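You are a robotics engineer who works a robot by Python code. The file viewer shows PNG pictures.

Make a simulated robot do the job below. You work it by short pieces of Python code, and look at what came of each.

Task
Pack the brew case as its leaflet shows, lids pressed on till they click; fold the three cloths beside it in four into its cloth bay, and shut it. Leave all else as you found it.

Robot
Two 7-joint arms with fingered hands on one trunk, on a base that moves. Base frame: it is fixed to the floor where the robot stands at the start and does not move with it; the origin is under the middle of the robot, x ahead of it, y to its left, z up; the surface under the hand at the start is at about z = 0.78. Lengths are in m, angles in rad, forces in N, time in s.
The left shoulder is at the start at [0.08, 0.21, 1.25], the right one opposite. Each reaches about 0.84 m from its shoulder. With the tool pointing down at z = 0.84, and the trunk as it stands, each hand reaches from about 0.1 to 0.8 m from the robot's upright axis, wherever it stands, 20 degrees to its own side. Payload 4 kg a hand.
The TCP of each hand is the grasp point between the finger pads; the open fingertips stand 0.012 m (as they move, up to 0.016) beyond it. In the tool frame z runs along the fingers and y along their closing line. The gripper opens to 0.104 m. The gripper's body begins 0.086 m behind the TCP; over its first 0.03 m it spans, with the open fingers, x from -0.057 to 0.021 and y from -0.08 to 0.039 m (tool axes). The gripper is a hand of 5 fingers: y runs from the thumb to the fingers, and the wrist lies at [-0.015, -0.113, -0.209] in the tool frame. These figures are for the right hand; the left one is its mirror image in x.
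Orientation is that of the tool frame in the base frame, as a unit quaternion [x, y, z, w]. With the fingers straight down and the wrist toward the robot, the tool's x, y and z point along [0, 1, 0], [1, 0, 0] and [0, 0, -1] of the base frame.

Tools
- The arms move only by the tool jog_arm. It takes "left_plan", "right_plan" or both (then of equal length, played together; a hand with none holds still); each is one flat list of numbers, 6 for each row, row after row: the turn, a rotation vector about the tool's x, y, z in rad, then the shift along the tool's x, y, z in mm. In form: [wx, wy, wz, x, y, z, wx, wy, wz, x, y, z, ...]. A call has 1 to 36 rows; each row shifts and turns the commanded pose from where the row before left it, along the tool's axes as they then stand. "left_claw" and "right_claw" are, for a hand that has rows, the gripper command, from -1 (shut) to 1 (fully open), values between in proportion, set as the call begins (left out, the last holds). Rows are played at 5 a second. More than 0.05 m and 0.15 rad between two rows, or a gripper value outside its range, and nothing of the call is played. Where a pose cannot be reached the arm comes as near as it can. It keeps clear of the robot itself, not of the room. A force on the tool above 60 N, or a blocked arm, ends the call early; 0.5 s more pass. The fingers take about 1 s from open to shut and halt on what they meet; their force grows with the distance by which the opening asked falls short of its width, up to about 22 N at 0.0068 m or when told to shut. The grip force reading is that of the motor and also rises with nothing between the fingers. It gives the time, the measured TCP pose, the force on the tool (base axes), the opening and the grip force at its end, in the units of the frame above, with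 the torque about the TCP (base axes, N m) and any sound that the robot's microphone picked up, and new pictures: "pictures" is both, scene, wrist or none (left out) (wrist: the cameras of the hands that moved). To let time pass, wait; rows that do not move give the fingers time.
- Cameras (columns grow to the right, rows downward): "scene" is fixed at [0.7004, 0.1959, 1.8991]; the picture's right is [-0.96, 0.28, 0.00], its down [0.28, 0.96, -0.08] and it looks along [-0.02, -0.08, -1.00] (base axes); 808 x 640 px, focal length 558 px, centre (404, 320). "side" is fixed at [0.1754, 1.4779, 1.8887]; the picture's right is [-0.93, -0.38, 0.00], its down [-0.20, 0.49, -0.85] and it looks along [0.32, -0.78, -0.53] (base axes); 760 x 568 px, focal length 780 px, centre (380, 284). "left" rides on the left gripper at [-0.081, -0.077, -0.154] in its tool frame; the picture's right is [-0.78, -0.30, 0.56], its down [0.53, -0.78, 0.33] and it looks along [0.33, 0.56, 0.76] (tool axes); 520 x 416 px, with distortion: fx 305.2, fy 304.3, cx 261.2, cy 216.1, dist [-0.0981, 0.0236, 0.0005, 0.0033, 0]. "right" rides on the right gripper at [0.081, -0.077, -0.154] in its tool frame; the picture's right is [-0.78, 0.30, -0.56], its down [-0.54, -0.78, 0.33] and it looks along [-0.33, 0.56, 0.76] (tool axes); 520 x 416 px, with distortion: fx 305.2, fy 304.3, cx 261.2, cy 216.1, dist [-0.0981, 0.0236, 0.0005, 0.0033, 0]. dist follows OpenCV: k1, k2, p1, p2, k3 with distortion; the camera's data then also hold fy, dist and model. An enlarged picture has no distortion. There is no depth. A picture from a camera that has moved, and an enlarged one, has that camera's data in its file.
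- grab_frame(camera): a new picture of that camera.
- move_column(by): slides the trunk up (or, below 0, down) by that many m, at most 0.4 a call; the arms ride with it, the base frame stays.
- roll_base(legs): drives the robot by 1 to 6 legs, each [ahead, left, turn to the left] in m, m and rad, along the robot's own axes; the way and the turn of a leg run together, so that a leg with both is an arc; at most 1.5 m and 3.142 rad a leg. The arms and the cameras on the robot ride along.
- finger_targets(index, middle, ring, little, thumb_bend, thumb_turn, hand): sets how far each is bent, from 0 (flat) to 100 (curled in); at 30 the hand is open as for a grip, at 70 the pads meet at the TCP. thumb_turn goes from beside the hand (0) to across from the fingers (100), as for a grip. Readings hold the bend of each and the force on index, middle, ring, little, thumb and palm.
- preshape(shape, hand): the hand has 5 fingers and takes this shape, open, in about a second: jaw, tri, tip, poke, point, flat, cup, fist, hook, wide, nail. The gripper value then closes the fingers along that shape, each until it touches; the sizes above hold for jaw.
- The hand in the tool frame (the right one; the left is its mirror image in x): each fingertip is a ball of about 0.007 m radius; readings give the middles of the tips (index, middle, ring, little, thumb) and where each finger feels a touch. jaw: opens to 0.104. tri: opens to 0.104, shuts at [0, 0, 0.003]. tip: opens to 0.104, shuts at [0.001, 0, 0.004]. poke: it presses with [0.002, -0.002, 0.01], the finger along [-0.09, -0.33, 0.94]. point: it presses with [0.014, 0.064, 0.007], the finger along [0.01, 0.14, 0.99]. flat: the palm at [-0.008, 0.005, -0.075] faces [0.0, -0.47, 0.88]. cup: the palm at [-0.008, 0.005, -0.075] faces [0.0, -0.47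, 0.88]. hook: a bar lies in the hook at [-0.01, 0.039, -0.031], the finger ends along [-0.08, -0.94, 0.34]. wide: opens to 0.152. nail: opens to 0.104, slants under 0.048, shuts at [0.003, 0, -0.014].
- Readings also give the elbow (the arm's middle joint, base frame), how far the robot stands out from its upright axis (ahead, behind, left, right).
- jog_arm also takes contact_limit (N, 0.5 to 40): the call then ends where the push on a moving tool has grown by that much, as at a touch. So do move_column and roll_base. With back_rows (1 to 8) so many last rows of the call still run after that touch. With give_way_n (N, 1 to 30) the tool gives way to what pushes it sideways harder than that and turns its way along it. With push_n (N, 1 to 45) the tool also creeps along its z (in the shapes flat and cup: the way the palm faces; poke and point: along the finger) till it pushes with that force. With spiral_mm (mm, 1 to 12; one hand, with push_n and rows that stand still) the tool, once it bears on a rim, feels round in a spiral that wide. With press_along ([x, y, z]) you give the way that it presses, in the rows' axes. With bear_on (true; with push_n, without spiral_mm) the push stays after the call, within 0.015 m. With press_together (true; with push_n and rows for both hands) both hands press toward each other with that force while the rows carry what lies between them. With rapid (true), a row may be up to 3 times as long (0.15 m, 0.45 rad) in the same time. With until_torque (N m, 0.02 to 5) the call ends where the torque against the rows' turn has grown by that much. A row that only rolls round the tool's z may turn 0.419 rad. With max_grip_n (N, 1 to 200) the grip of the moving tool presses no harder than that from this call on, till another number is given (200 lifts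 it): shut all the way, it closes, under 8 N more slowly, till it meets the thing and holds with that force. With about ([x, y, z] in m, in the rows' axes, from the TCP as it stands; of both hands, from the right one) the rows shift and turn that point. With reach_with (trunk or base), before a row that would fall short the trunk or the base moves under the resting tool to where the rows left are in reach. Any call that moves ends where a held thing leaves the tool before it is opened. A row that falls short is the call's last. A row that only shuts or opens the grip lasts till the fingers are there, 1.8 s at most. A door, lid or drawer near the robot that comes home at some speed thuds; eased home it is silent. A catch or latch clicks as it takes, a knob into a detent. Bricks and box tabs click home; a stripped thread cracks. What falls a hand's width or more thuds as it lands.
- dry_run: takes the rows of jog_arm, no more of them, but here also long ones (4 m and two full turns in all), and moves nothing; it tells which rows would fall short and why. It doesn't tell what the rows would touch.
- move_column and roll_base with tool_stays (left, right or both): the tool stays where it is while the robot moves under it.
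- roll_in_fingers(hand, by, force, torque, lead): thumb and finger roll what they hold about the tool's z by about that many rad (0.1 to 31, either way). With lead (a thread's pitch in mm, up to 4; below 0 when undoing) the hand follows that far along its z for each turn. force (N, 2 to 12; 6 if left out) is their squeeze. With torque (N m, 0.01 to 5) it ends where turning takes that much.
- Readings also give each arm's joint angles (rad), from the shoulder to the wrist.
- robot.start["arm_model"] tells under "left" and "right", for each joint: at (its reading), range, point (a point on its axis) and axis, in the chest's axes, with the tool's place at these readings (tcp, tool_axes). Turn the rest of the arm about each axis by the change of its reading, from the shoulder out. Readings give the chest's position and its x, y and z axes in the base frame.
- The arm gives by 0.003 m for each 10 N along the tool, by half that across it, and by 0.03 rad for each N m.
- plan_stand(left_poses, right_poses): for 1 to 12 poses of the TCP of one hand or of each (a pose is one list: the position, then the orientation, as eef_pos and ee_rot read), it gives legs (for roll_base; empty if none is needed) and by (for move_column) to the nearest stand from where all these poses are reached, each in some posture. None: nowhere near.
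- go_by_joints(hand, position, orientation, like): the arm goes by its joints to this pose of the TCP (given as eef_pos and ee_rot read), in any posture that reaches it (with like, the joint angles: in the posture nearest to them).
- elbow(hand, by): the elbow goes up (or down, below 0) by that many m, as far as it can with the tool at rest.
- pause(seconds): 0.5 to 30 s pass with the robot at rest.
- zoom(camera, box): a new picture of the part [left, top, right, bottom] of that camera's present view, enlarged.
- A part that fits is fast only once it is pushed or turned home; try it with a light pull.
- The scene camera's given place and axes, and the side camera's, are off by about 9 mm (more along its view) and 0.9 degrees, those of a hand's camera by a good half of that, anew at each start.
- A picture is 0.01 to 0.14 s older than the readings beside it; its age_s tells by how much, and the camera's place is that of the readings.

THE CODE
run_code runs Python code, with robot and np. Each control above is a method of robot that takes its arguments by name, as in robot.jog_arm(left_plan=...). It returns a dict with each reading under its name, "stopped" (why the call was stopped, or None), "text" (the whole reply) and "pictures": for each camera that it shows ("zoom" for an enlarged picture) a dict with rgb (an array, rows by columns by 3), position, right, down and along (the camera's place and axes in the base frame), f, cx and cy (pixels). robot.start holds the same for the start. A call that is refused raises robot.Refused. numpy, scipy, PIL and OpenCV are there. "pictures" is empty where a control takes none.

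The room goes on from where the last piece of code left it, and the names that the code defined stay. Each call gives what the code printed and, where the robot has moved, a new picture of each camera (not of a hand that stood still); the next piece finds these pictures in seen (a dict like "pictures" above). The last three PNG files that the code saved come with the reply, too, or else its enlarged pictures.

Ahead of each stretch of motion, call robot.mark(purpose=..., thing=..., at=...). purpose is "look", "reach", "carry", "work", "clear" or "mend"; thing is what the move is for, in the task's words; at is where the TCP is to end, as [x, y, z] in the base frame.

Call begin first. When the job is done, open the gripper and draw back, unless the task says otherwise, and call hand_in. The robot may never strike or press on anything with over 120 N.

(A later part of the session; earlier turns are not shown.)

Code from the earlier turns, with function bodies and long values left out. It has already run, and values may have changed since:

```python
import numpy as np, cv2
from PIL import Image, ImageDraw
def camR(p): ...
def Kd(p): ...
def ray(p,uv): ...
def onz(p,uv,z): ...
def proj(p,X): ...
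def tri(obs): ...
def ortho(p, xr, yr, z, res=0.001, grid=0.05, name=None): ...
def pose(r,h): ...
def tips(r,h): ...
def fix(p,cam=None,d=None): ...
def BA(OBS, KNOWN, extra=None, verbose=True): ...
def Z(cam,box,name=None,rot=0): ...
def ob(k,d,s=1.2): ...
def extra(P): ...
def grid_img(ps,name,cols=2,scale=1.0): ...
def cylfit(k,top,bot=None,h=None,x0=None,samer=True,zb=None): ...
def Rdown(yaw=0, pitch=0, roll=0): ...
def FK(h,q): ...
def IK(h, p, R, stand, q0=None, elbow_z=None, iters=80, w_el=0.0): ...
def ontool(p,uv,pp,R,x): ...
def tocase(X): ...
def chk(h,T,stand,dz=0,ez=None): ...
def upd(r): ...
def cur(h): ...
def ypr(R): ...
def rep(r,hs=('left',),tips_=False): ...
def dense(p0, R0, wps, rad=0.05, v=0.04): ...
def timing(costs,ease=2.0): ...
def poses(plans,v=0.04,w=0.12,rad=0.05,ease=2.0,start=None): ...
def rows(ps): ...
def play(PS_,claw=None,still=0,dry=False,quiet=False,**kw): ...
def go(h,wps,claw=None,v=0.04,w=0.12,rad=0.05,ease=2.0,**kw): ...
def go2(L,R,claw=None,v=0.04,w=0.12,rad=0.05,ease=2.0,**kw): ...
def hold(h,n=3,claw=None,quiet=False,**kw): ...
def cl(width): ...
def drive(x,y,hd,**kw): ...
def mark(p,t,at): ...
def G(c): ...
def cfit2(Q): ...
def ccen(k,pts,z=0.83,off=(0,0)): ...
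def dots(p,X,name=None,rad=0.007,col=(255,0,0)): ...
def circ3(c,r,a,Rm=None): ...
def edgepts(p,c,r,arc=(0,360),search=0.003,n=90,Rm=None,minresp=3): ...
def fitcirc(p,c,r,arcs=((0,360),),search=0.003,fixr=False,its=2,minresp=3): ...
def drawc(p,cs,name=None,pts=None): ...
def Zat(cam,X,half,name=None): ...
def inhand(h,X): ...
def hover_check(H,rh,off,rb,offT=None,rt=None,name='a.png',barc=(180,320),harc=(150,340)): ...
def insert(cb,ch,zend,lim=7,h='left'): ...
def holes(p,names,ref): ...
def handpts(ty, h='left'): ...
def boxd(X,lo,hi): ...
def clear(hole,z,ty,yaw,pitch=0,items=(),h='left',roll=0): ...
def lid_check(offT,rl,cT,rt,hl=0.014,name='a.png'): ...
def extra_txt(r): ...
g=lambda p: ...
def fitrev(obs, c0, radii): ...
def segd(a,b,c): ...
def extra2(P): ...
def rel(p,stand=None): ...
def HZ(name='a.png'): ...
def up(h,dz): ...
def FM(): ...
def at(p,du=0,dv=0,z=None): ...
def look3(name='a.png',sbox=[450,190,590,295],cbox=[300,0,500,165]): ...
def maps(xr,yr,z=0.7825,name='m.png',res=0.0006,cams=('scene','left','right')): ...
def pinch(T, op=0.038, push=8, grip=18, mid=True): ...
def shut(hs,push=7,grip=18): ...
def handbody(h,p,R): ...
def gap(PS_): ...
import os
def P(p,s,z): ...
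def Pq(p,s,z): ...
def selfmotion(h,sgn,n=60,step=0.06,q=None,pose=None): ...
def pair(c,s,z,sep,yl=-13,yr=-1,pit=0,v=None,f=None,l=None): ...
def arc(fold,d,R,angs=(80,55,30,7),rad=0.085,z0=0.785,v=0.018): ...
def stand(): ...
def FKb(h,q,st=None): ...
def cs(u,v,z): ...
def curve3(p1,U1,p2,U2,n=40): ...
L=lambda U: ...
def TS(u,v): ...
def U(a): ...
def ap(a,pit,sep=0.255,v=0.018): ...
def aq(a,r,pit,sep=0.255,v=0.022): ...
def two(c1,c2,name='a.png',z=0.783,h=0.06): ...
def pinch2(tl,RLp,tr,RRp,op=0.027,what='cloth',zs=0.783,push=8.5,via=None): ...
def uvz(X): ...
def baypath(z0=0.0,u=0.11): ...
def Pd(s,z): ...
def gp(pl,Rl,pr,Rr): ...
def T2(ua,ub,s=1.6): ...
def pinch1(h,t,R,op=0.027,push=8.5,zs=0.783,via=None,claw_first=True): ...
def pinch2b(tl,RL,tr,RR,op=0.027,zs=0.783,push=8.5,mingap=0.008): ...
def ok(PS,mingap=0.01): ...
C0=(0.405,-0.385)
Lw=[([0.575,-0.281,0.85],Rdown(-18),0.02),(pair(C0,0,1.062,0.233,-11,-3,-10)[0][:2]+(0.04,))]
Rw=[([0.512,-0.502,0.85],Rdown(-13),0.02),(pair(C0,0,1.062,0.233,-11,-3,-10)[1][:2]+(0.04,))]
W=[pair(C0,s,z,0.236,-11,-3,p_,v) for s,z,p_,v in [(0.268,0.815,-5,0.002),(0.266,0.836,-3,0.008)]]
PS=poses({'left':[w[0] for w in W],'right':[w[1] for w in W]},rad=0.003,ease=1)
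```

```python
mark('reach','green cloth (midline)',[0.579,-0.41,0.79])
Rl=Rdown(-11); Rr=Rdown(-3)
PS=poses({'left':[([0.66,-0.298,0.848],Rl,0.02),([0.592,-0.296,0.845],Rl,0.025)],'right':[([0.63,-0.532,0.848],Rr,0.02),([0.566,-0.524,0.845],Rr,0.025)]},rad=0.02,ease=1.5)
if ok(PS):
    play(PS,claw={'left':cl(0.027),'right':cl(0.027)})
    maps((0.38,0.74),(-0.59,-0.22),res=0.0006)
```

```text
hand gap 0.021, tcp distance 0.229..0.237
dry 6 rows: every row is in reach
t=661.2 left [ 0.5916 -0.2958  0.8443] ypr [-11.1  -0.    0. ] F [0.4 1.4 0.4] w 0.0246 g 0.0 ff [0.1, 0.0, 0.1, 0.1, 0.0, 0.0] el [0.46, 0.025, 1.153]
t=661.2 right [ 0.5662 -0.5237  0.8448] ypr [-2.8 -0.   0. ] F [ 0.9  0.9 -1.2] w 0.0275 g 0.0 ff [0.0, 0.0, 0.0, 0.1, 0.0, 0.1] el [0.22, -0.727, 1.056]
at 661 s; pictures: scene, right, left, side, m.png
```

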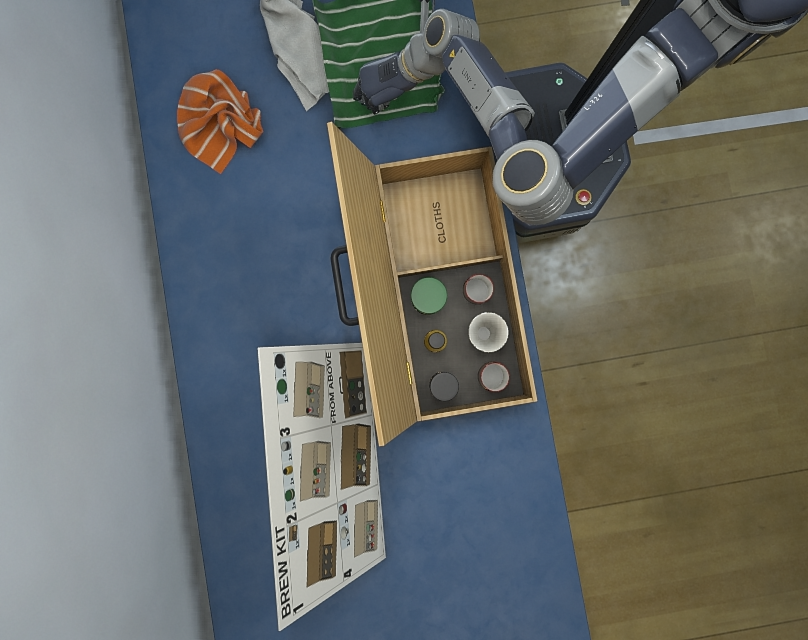

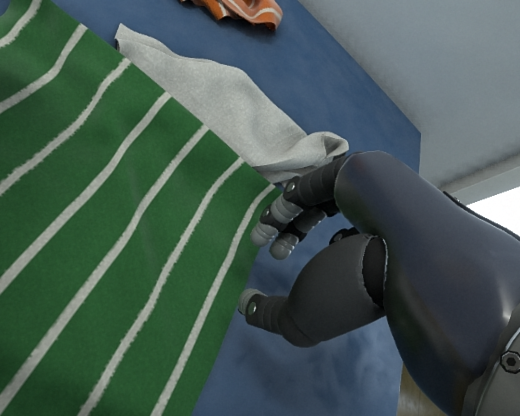

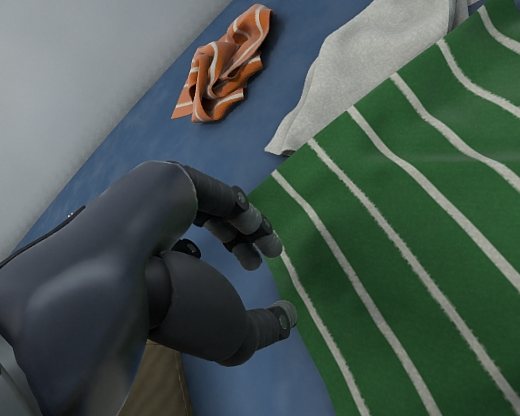

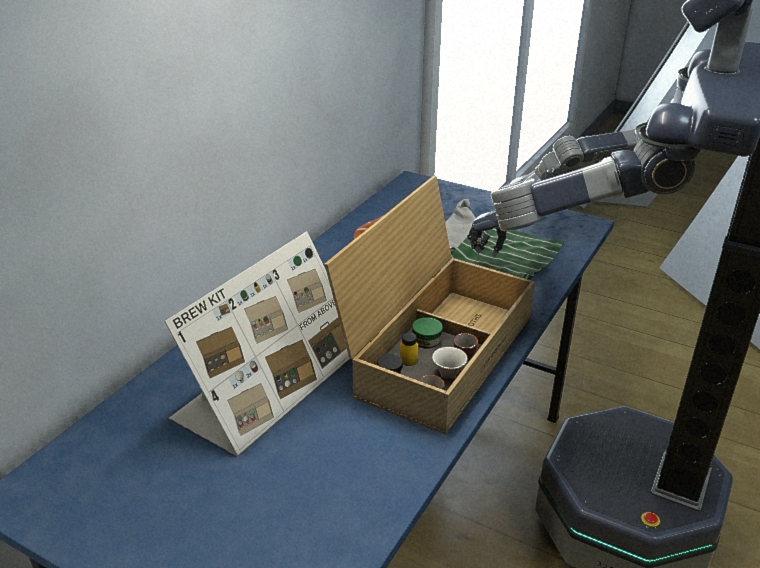

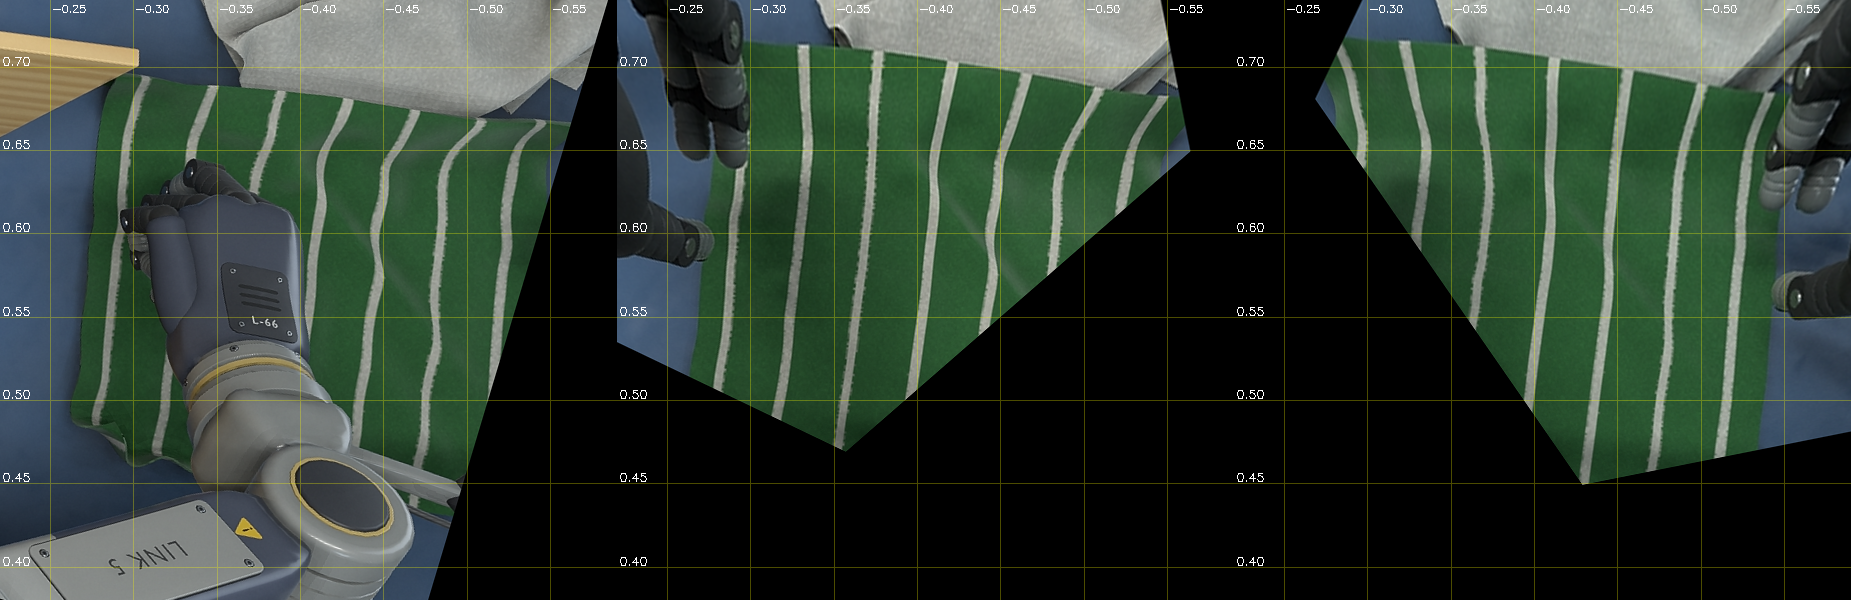

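```python
c=Z('scene',[410,75,460,125]); d=Z('side',[500,250,560,295]); grid_img([c,g(d)],'a.png',cols=2,scale=1.1)
```

```text
at 661 s; pictures: a.png
```

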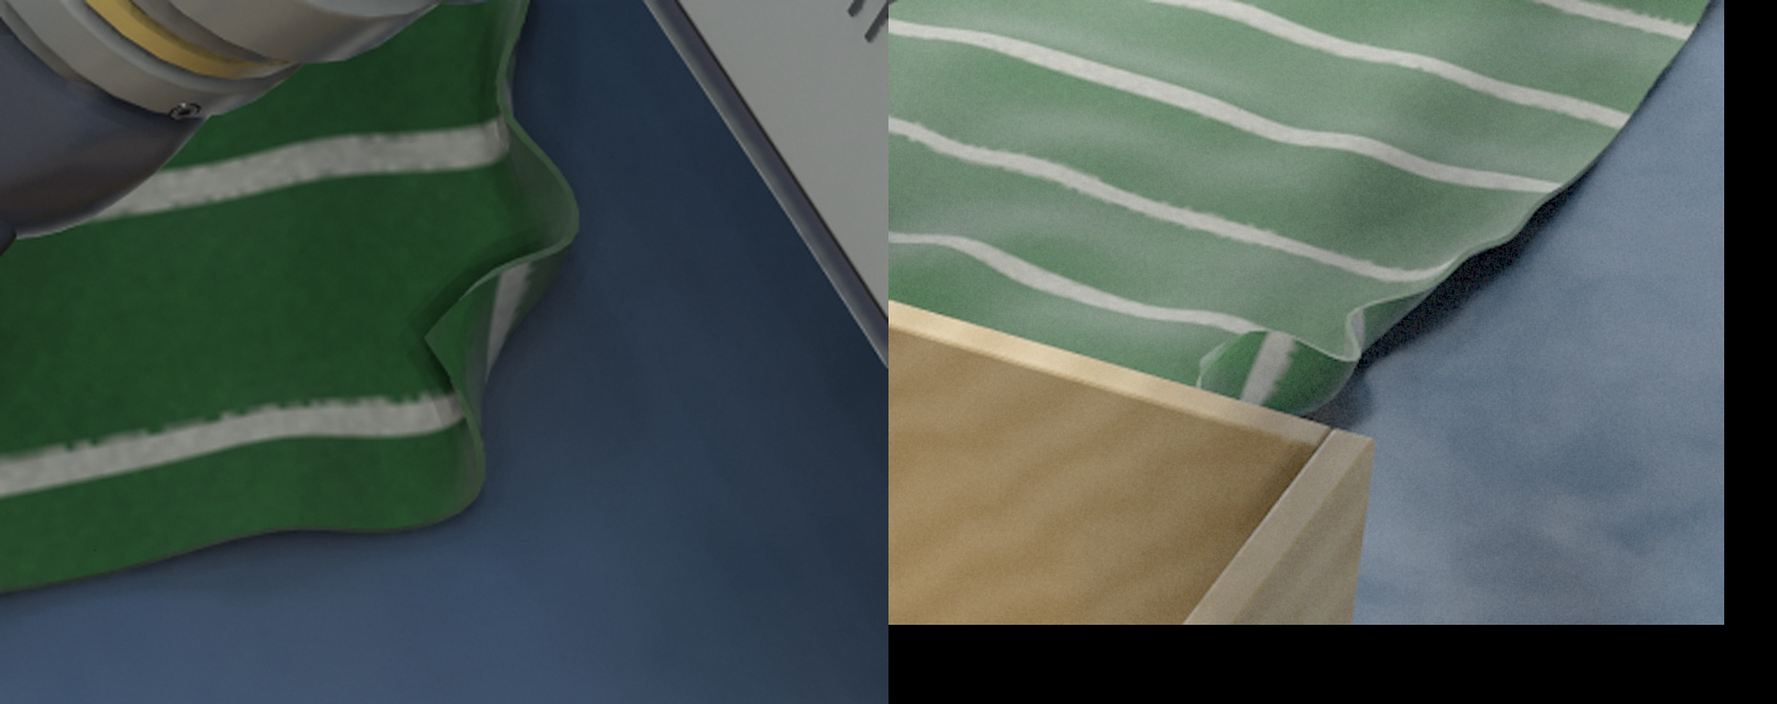

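```python
print(pinch2b((0.592,-0.295),Rdown(-11),(0.564,-0.523),Rdown(-3)))
HZ()
```

```text
hand gap 0.022, tcp distance 0.229..0.230
dry 5 rows: every row is in reach
  * left_mean force [0.1, 1.63, 5.91]
  * right_mean force [0.79, 0.02, 6.7]
t=667.4 left [ 0.5928 -0.2953  0.7908] ypr [-11.2   0.3   0. ] F [0.5 1.4 5.2] w 0.0044 g 18.3 ff [0.1, 0.0, 0.1, 0.1, 0.1, 0.0] el [0.45, 0.015, 1.122]
t=667.4 right [ 0.5643 -0.5235  0.7916] ypr [-3.3  0.4  0.1] F [1.3 0.2 6.4] w 0.0051 g 18.0 ff [0.0, 0.0, 0.0, 0.0, 0.0, 0.0] el [0.209, -0.712, 1.038]
True
at 667 s; pictures: scene, right, left, side, a.png
```

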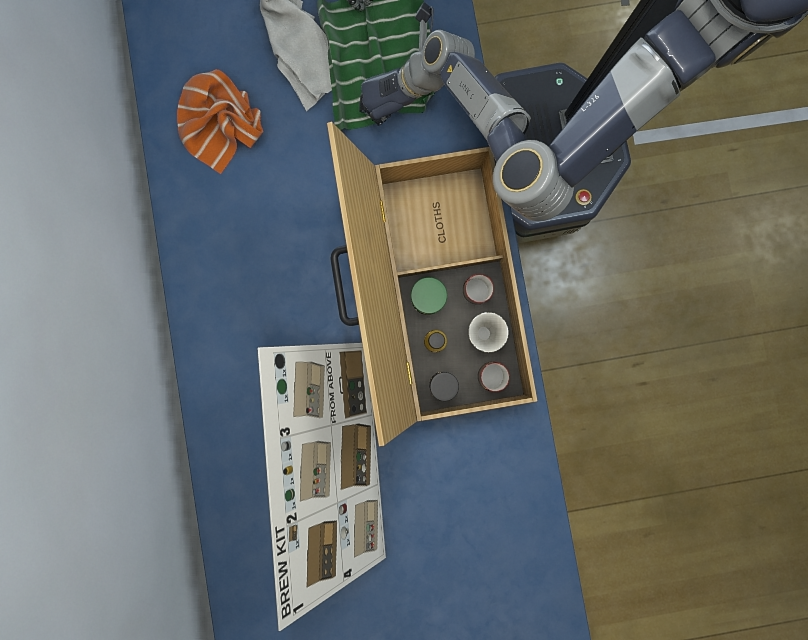

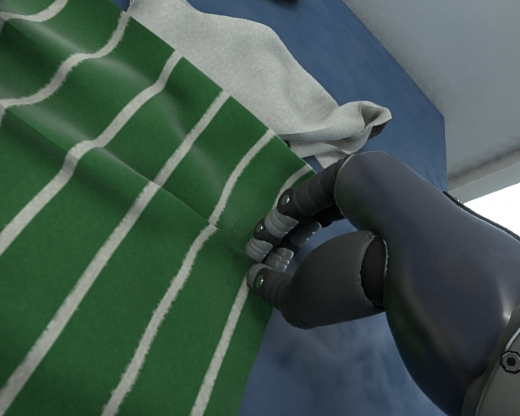

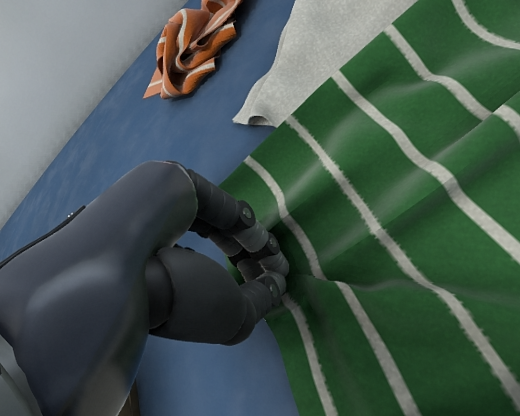

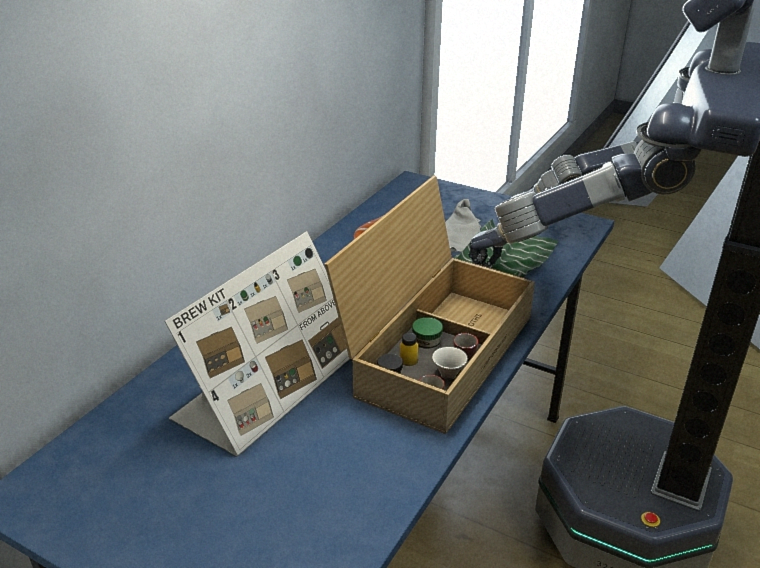

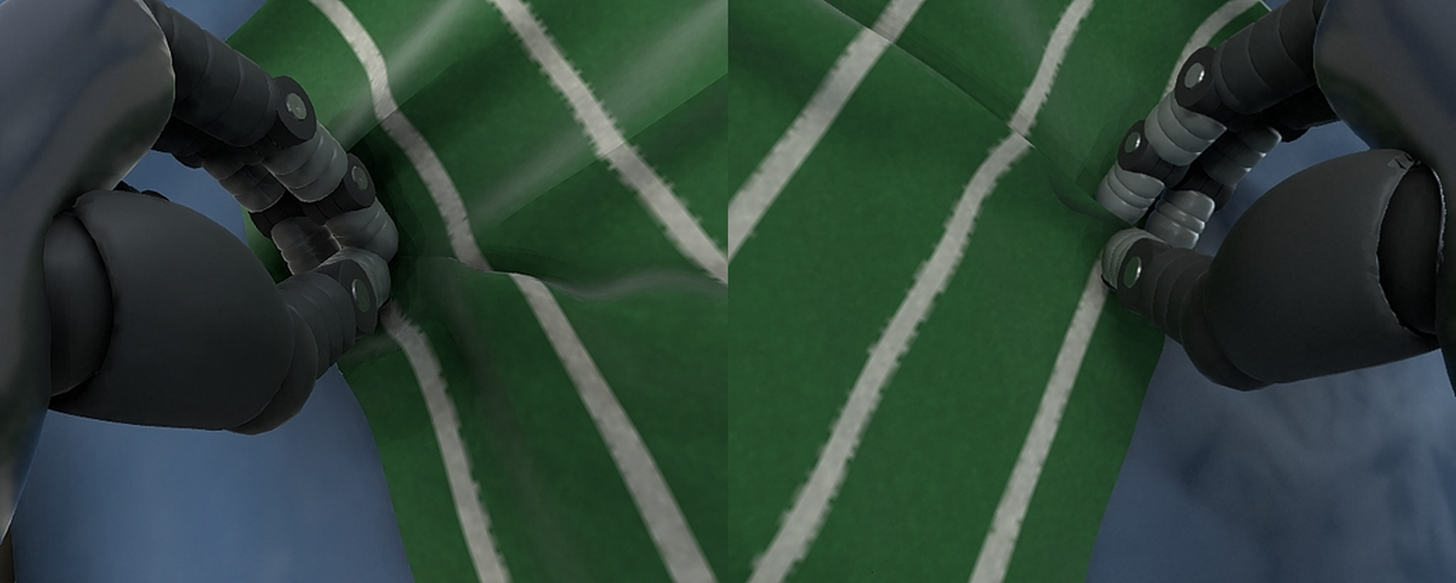

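```python
C0=(0.43,-0.391)
mark('work','green cloth (first fold)',[0.43,-0.391,0.952])
Lw=[([0.59,-0.295,0.83],Rdown(-11),0.015),([0.565,-0.291,0.925],Rdown(-11),0.025),(pair(C0,0,0.955,0.231,-11,-3,-5)[0][:2]+(0.025,))]
Rw=[([0.562,-0.523,0.83],Rdown(-3),0.015),([0.537,-0.52,0.925],Rdown(-3),0.025),(pair(C0,0,0.955,0.231,-11,-3,-5)[1][:2]+(0.025,))]
PS=poses({'left':Lw,'right':Rw},rad=0.04,ease=2)
if ok(PS):
    play(PS)
    a=G('left'); b=G('right'); grid_img([a,b],'a.png',cols=2,scale=1.6)
    c=Z('scene',[400,0,510,110]); d=Z('side',[510,190,610,290]); grid_img([c,g(d)],'b.png',cols=2)
```

```text
hand gap 0.021, tcp distance 0.230..0.231
dry 14 rows: every row is in reach
STOPPED: stopped in row 5 (left hand): the held thing left the tool; the commanded pose is now the measured one
t=668.7 left [ 0.5907 -0.2945  0.8122] ypr [-11.1  -0.    0. ] F [-0.2  4.4 -1.8] w 0.0 g 18.6 ff [0.1, 0.0, 0.1, 0.1, 0.1, 0.0] el [0.4521, 0.022, 1.131]
t=668.7 right [ 0.5615 -0.5227  0.8132] ypr [-3.2 -0.2 -0. ] F [-0.4 -0.6 -0.3] w 0.0046 g 18.0 ff [0.1, 0.0, 0.0, 0.0, 0.1, 0.1] el [0.21, -0.717, 1.043]
   off target left [ 146.6  -18.1 -142.8]
   off target right [ 145.6  -17.1 -141.8]
at 669 s; pictures: scene, right, left, side, a.png, b.png
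```

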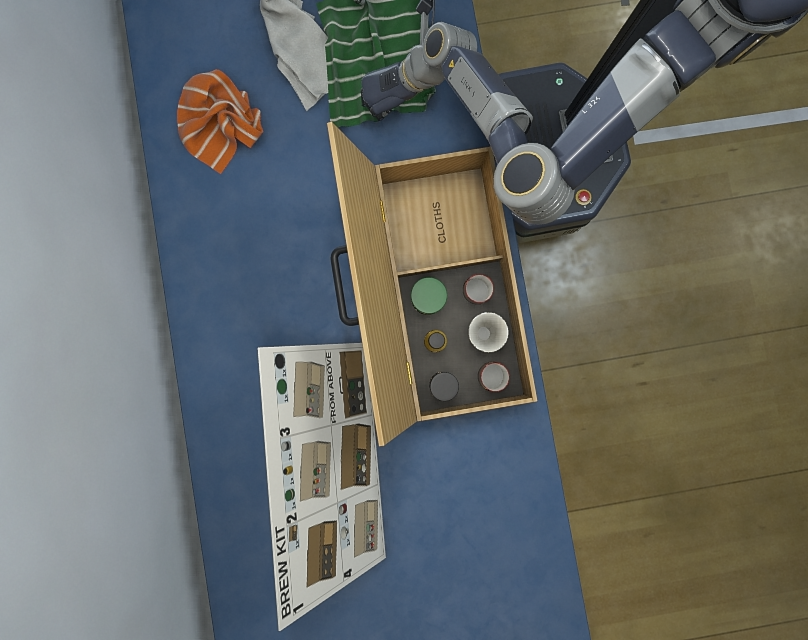

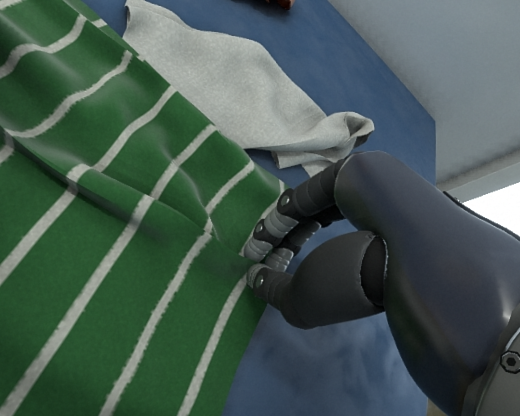

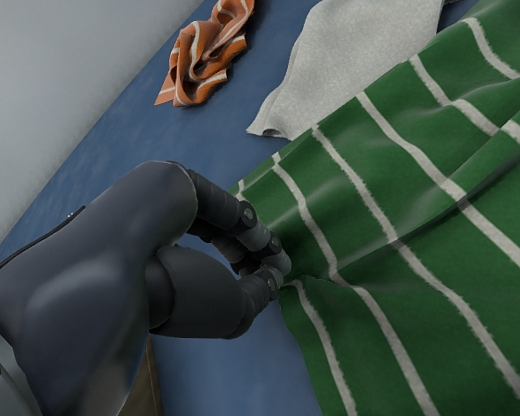

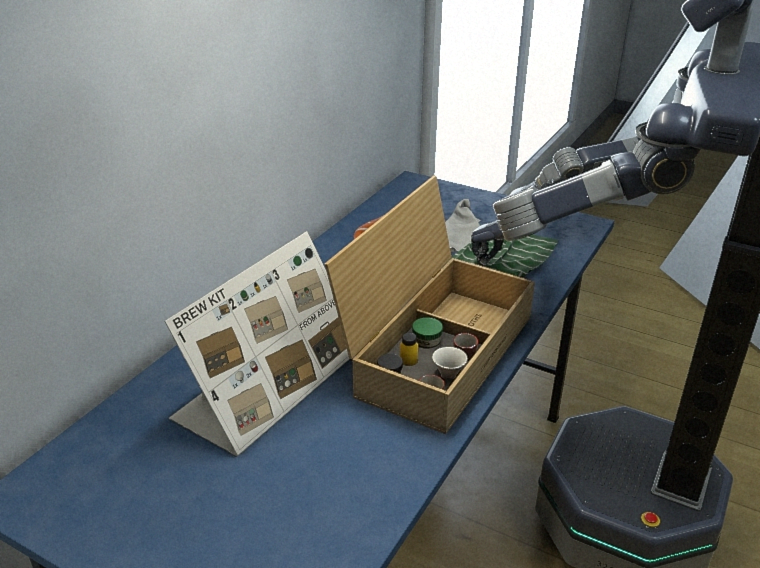

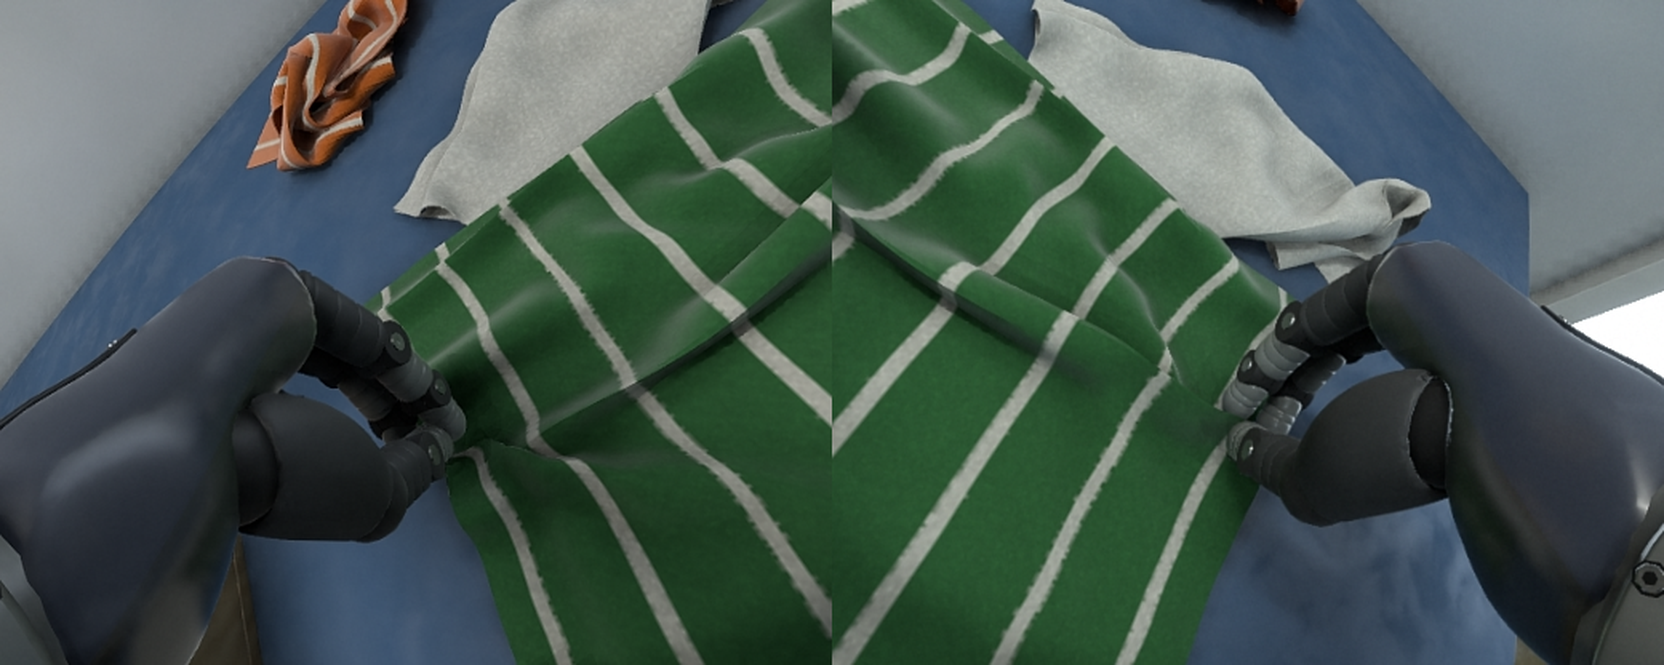

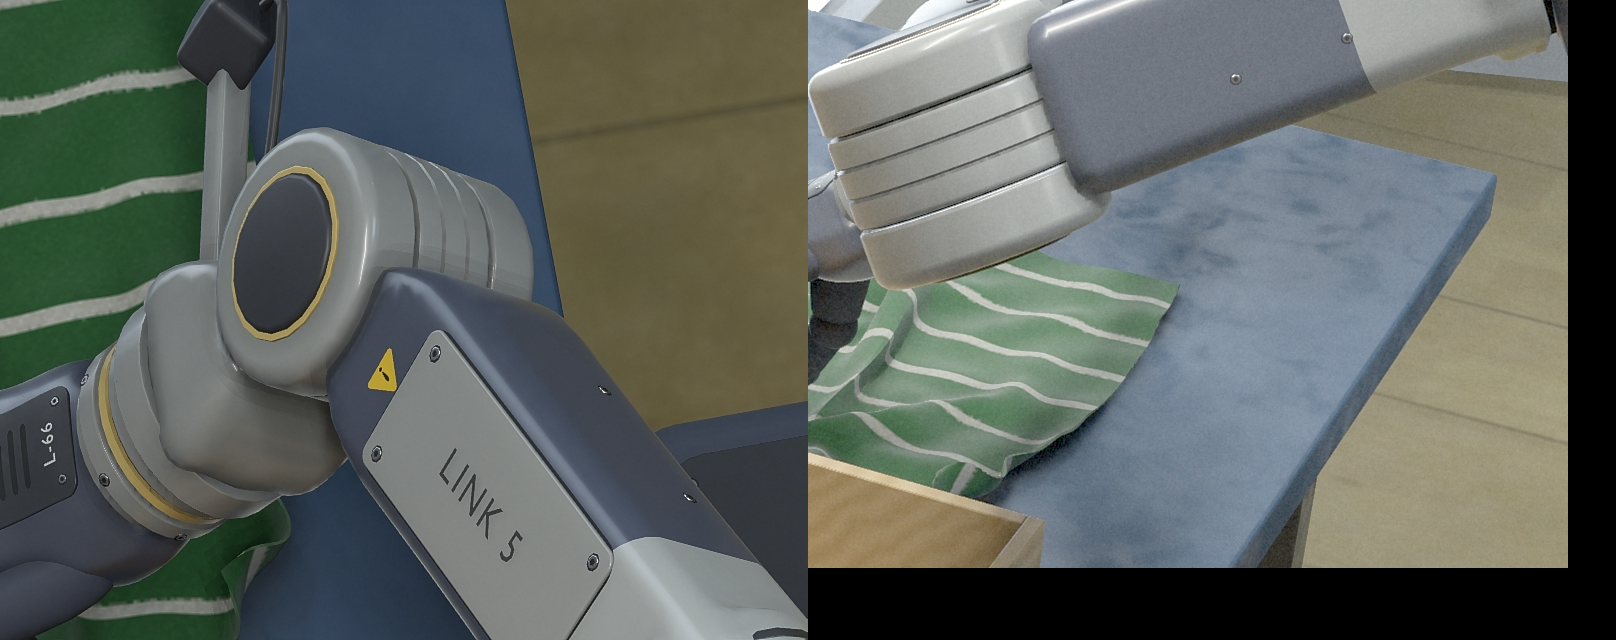

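```python
ims=[]
for cam in ('scene','left'):
    p=Zat(cam,[0.59,-0.31,0.785],0.15); ortho(fix(p),(0.44,0.74),(-0.42,-0.22),0.784,0.0004,0.02,'t1.png'); ims.append(np.array(Image.open('t1.png')))
os.remove('t1.png'); ims.append(np.array(Image.fromarray(Z('left',[220,210,380,370])['rgb']).resize((780,625)))); grid_img(ims[:2],'a.png',cols=2); Image.fromarray(ims[2]).save('b.png')
```

```text
at 669 s; pictures: a.png, b.png
```

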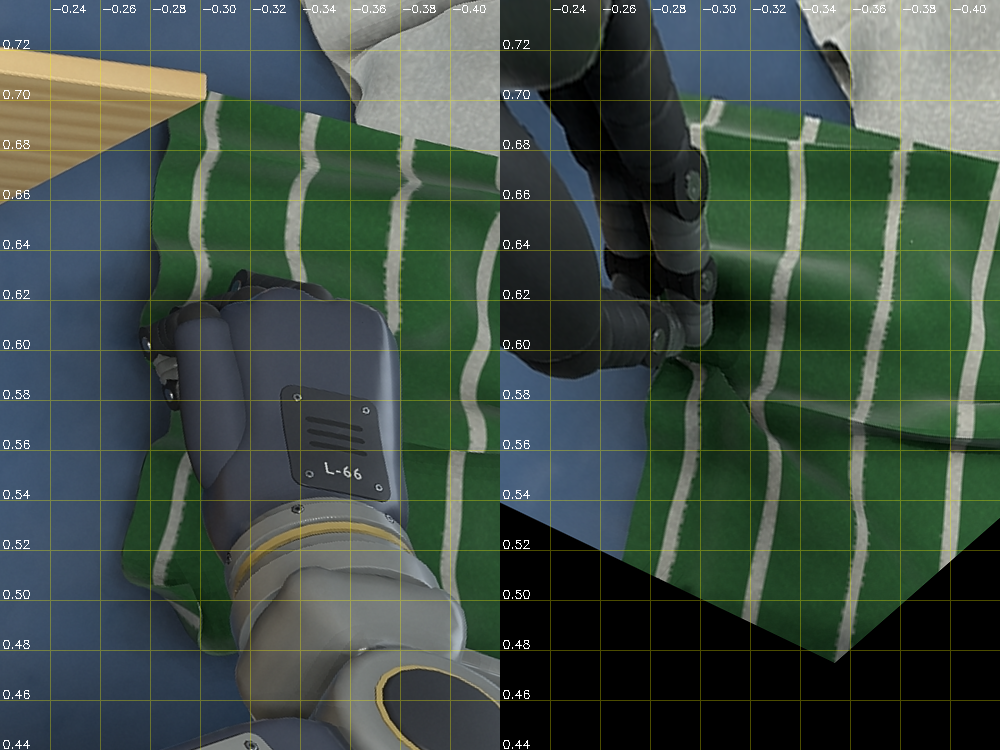

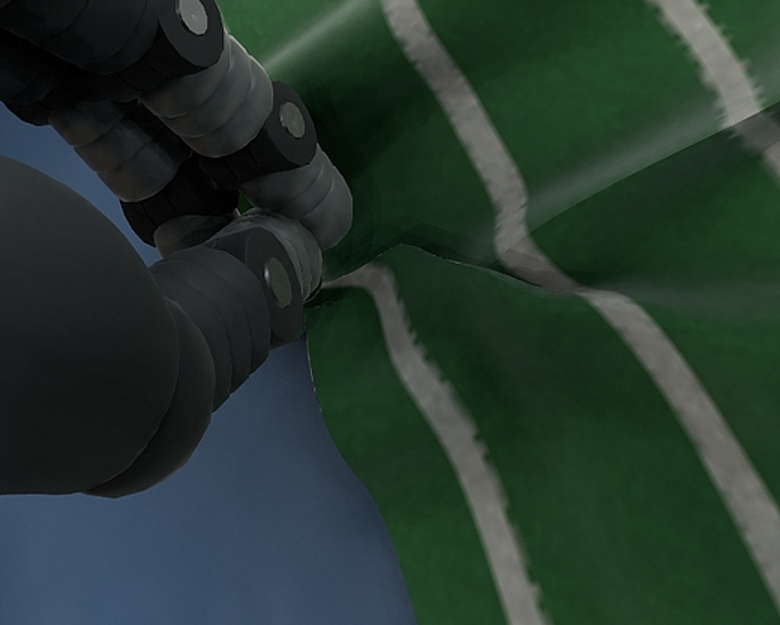

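```python
mark('mend','green cloth (midline, left pinch slipped)',[0.591,-0.297,0.791])
go('left',[([0.591,-0.297,0.816],Rdown(-11),0.0012)],claw=cl(0.034),max_grip_n=200,ease=1,quiet=True)
pinch1('left',(0.591,-0.297),Rdown(-11),op=0.034)
HZ()
```

```text
* left_mean force [1.48, 0.87, 7.44]
  * right_mean force [-0.24, 1.54, -0.51]
t=675.8 left [ 0.5932 -0.2981  0.7914] ypr [-10.5   0.3  -0.1] F [1.9 0.3 8. ] w 0.0064 g 18.8 ff [0.1, 0.0, 0.1, 0.1, 0.1, 0.1] el [0.447, 0.014, 1.116]
at 676 s; pictures: scene, left, side, a.png
```

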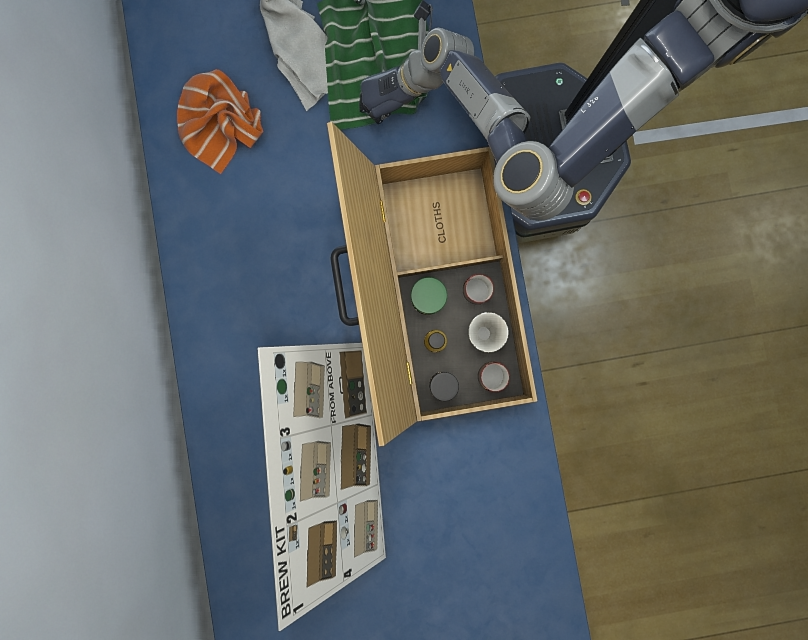

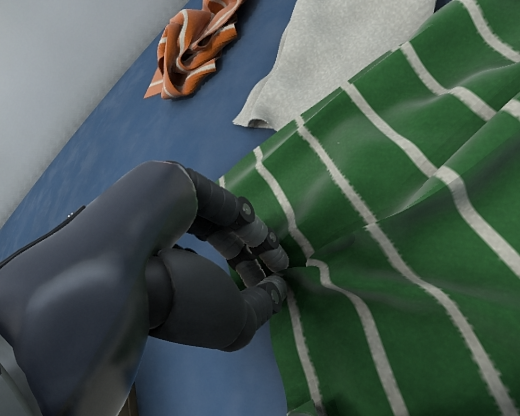

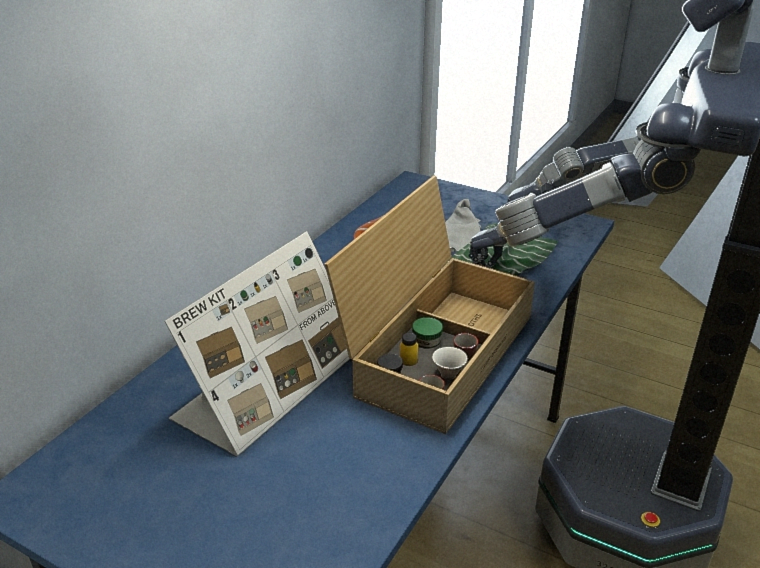

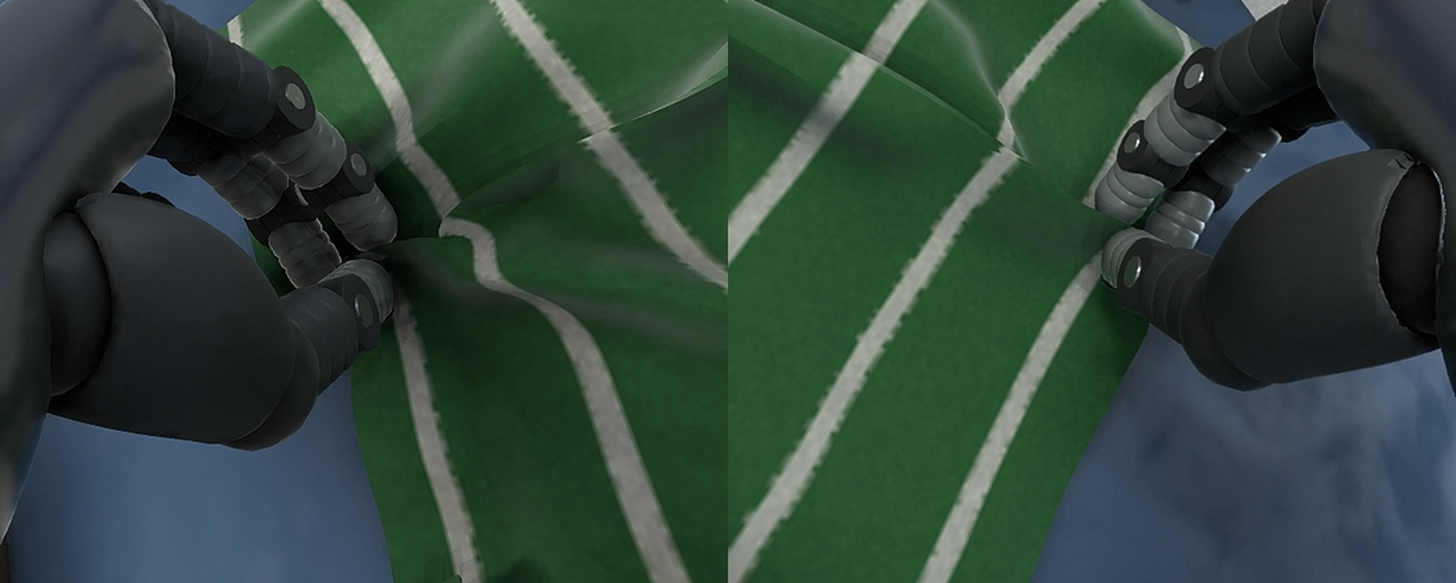

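```python
mark('work','green cloth (first fold)',[0.43,-0.391,0.952])
Lw=[([0.591,-0.299,0.832],Rdown(-11),0.012),([0.565,-0.295,0.925],Rdown(-11),0.025),(pair(C0,0,0.957,0.226,-11,-3,-5)[0][:2]+(0.025,))]
Rw=[([0.562,-0.522,0.835],Rdown(-3),0.012),([0.537,-0.519,0.925],Rdown(-3),0.025),(pair(C0,0,0.957,0.226,-11,-3,-5)[1][:2]+(0.025,))]
PS=poses({'left':Lw,'right':Rw},rad=0.03,ease=2)
if ok(PS):
    play(PS)
    a=G('left'); b=G('right'); grid_img([a,b],'a.png',cols=2,scale=1.6)
    c=Z('scene',[400,0,510,110]); d=Z('side',[510,190,610,290]); grid_img([c,g(d)],'b.png',cols=2)
```

```text
hand gap 0.016, tcp distance 0.225..0.228
dry 15 rows: every row is in reach
t=679.3 left [ 0.4426 -0.278   0.9537] ypr [-11.   -5.3   0.2] F [ 0.5  2.6 -1.9] w 0.0033 g 18.4 ff [0.1, 0.1, 0.0, 0.1, 0.0, 0.0] el [0.463, 0.034, 1.176]
t=679.3 right [ 0.4164 -0.5026  0.9571] ypr [-3.1 -5.2 -0.1] F [ 1.3 -0.7 -2. ] w 0.0046 g 18.5 ff [0.0, 0.0, 0.0, 0.0, 0.0, 0.0] el [0.17, -0.754, 1.08]
   off target left [-1.2  0.8 -3.3]
at 680 s; pictures: scene, right, left, side, a.png, b.png
```

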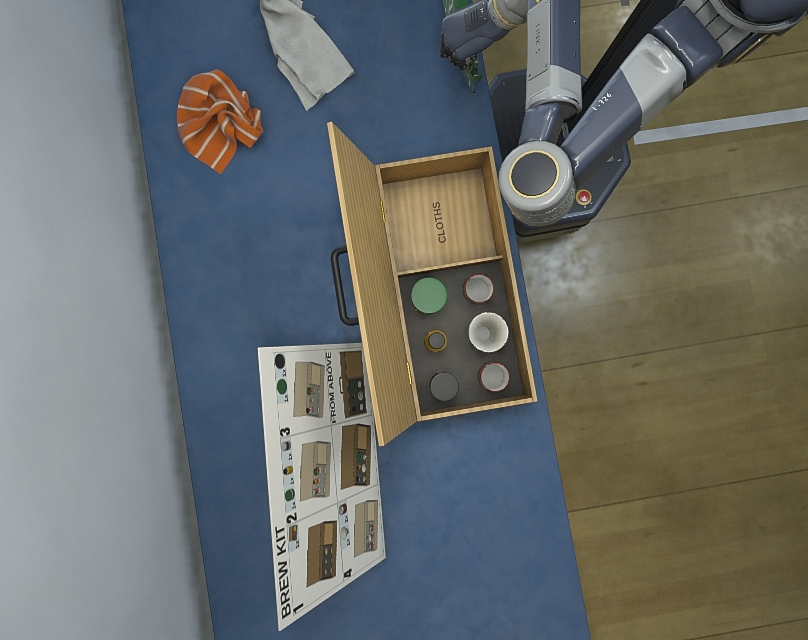

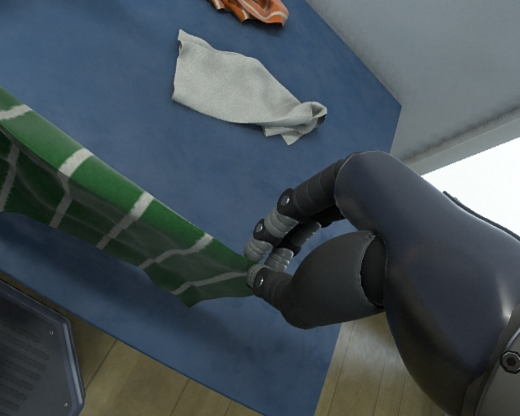

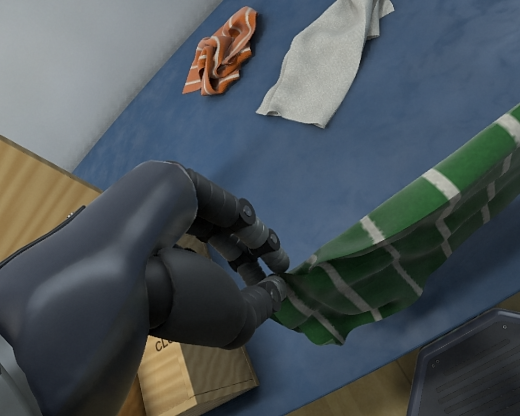

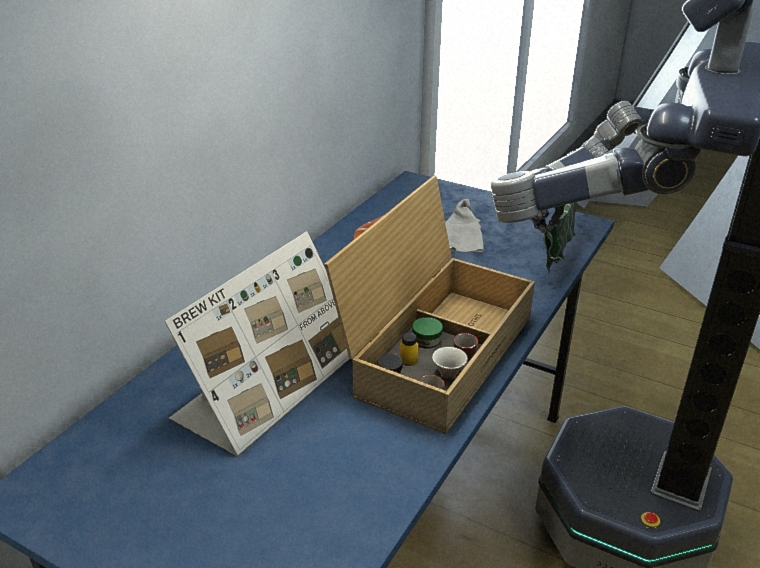

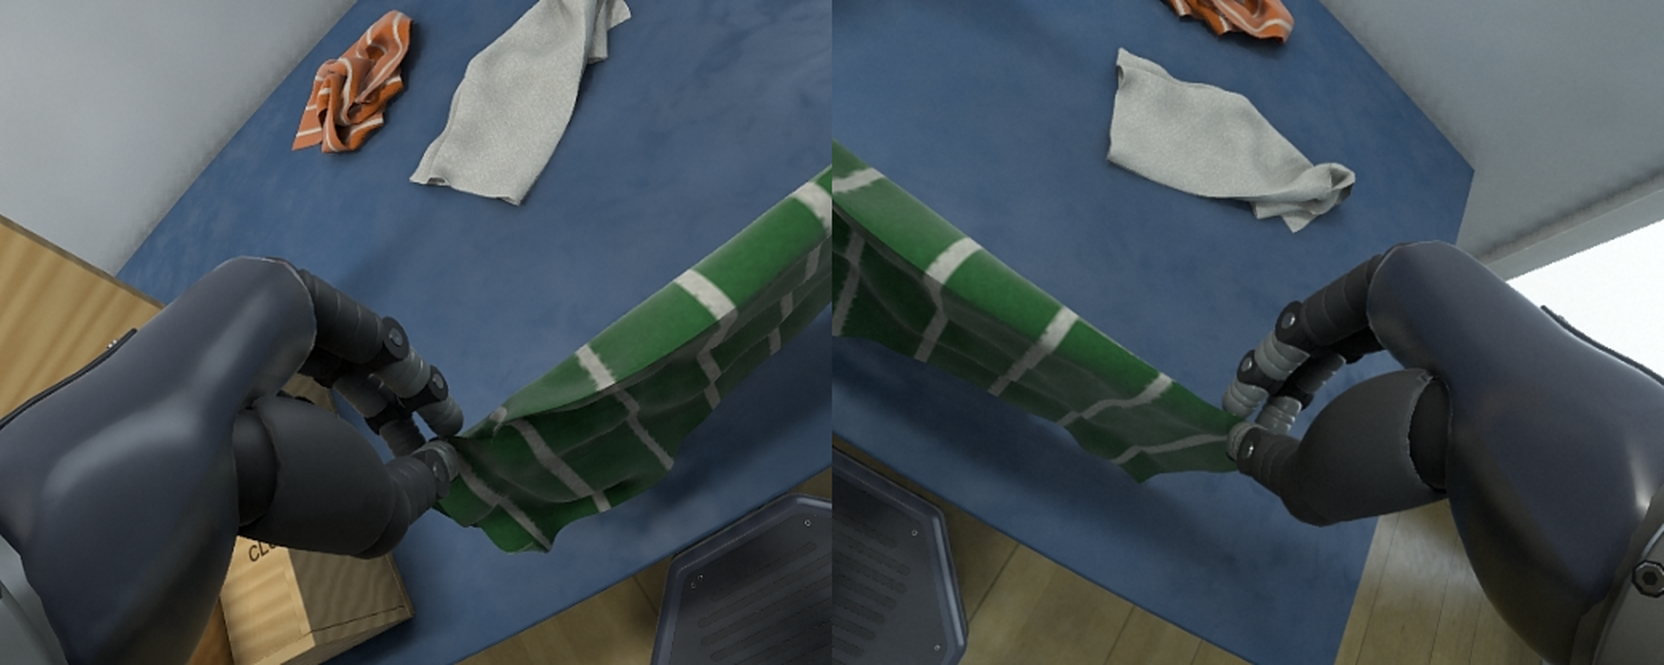

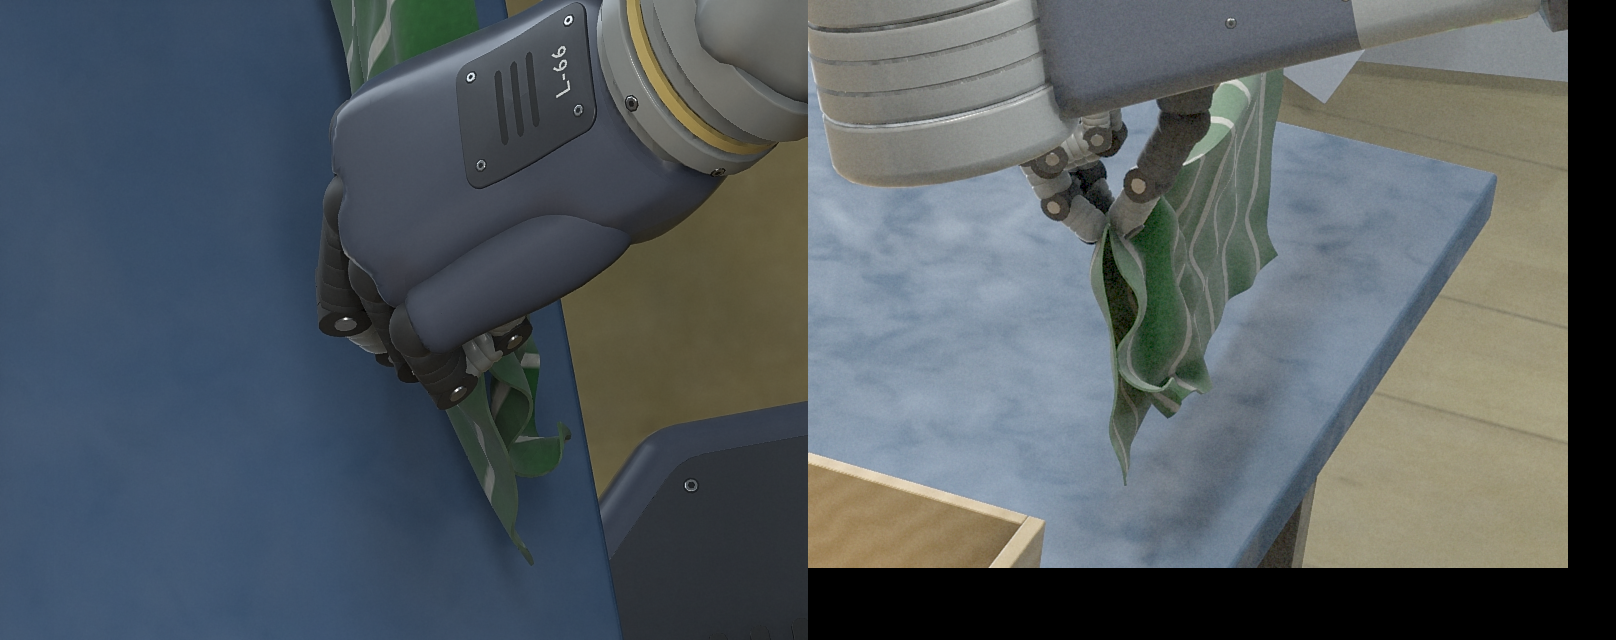

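```python
mark('work','green cloth (first fold)',[0.597,-0.411,0.811])
W=[pair(C0,s,z,0.228,-11,-3,p_,v) for s,z,p_,v in [(0.025,0.929,-8,0.012),(0.055,0.908,-12,0.014),(0.145,0.822,-22,0.018),(0.168,0.811,-25,0.01)]]
PS=poses({'left':[w[0] for w in W],'right':[w[1] for w in W]},rad=0.025,ease=2)
if ok(PS):
    play(PS)
    maps((0.38,0.68),(-0.59,-0.22),res=0.0006); d=Z('side',[470,210,580,295]); Image.fromarray(d['rgb']).save('b.png')
```

```text
hand gap 0.009, tcp distance 0.226..0.228
dry 18 rows: every row is in reach
at 680 s; pictures: scene, side
```

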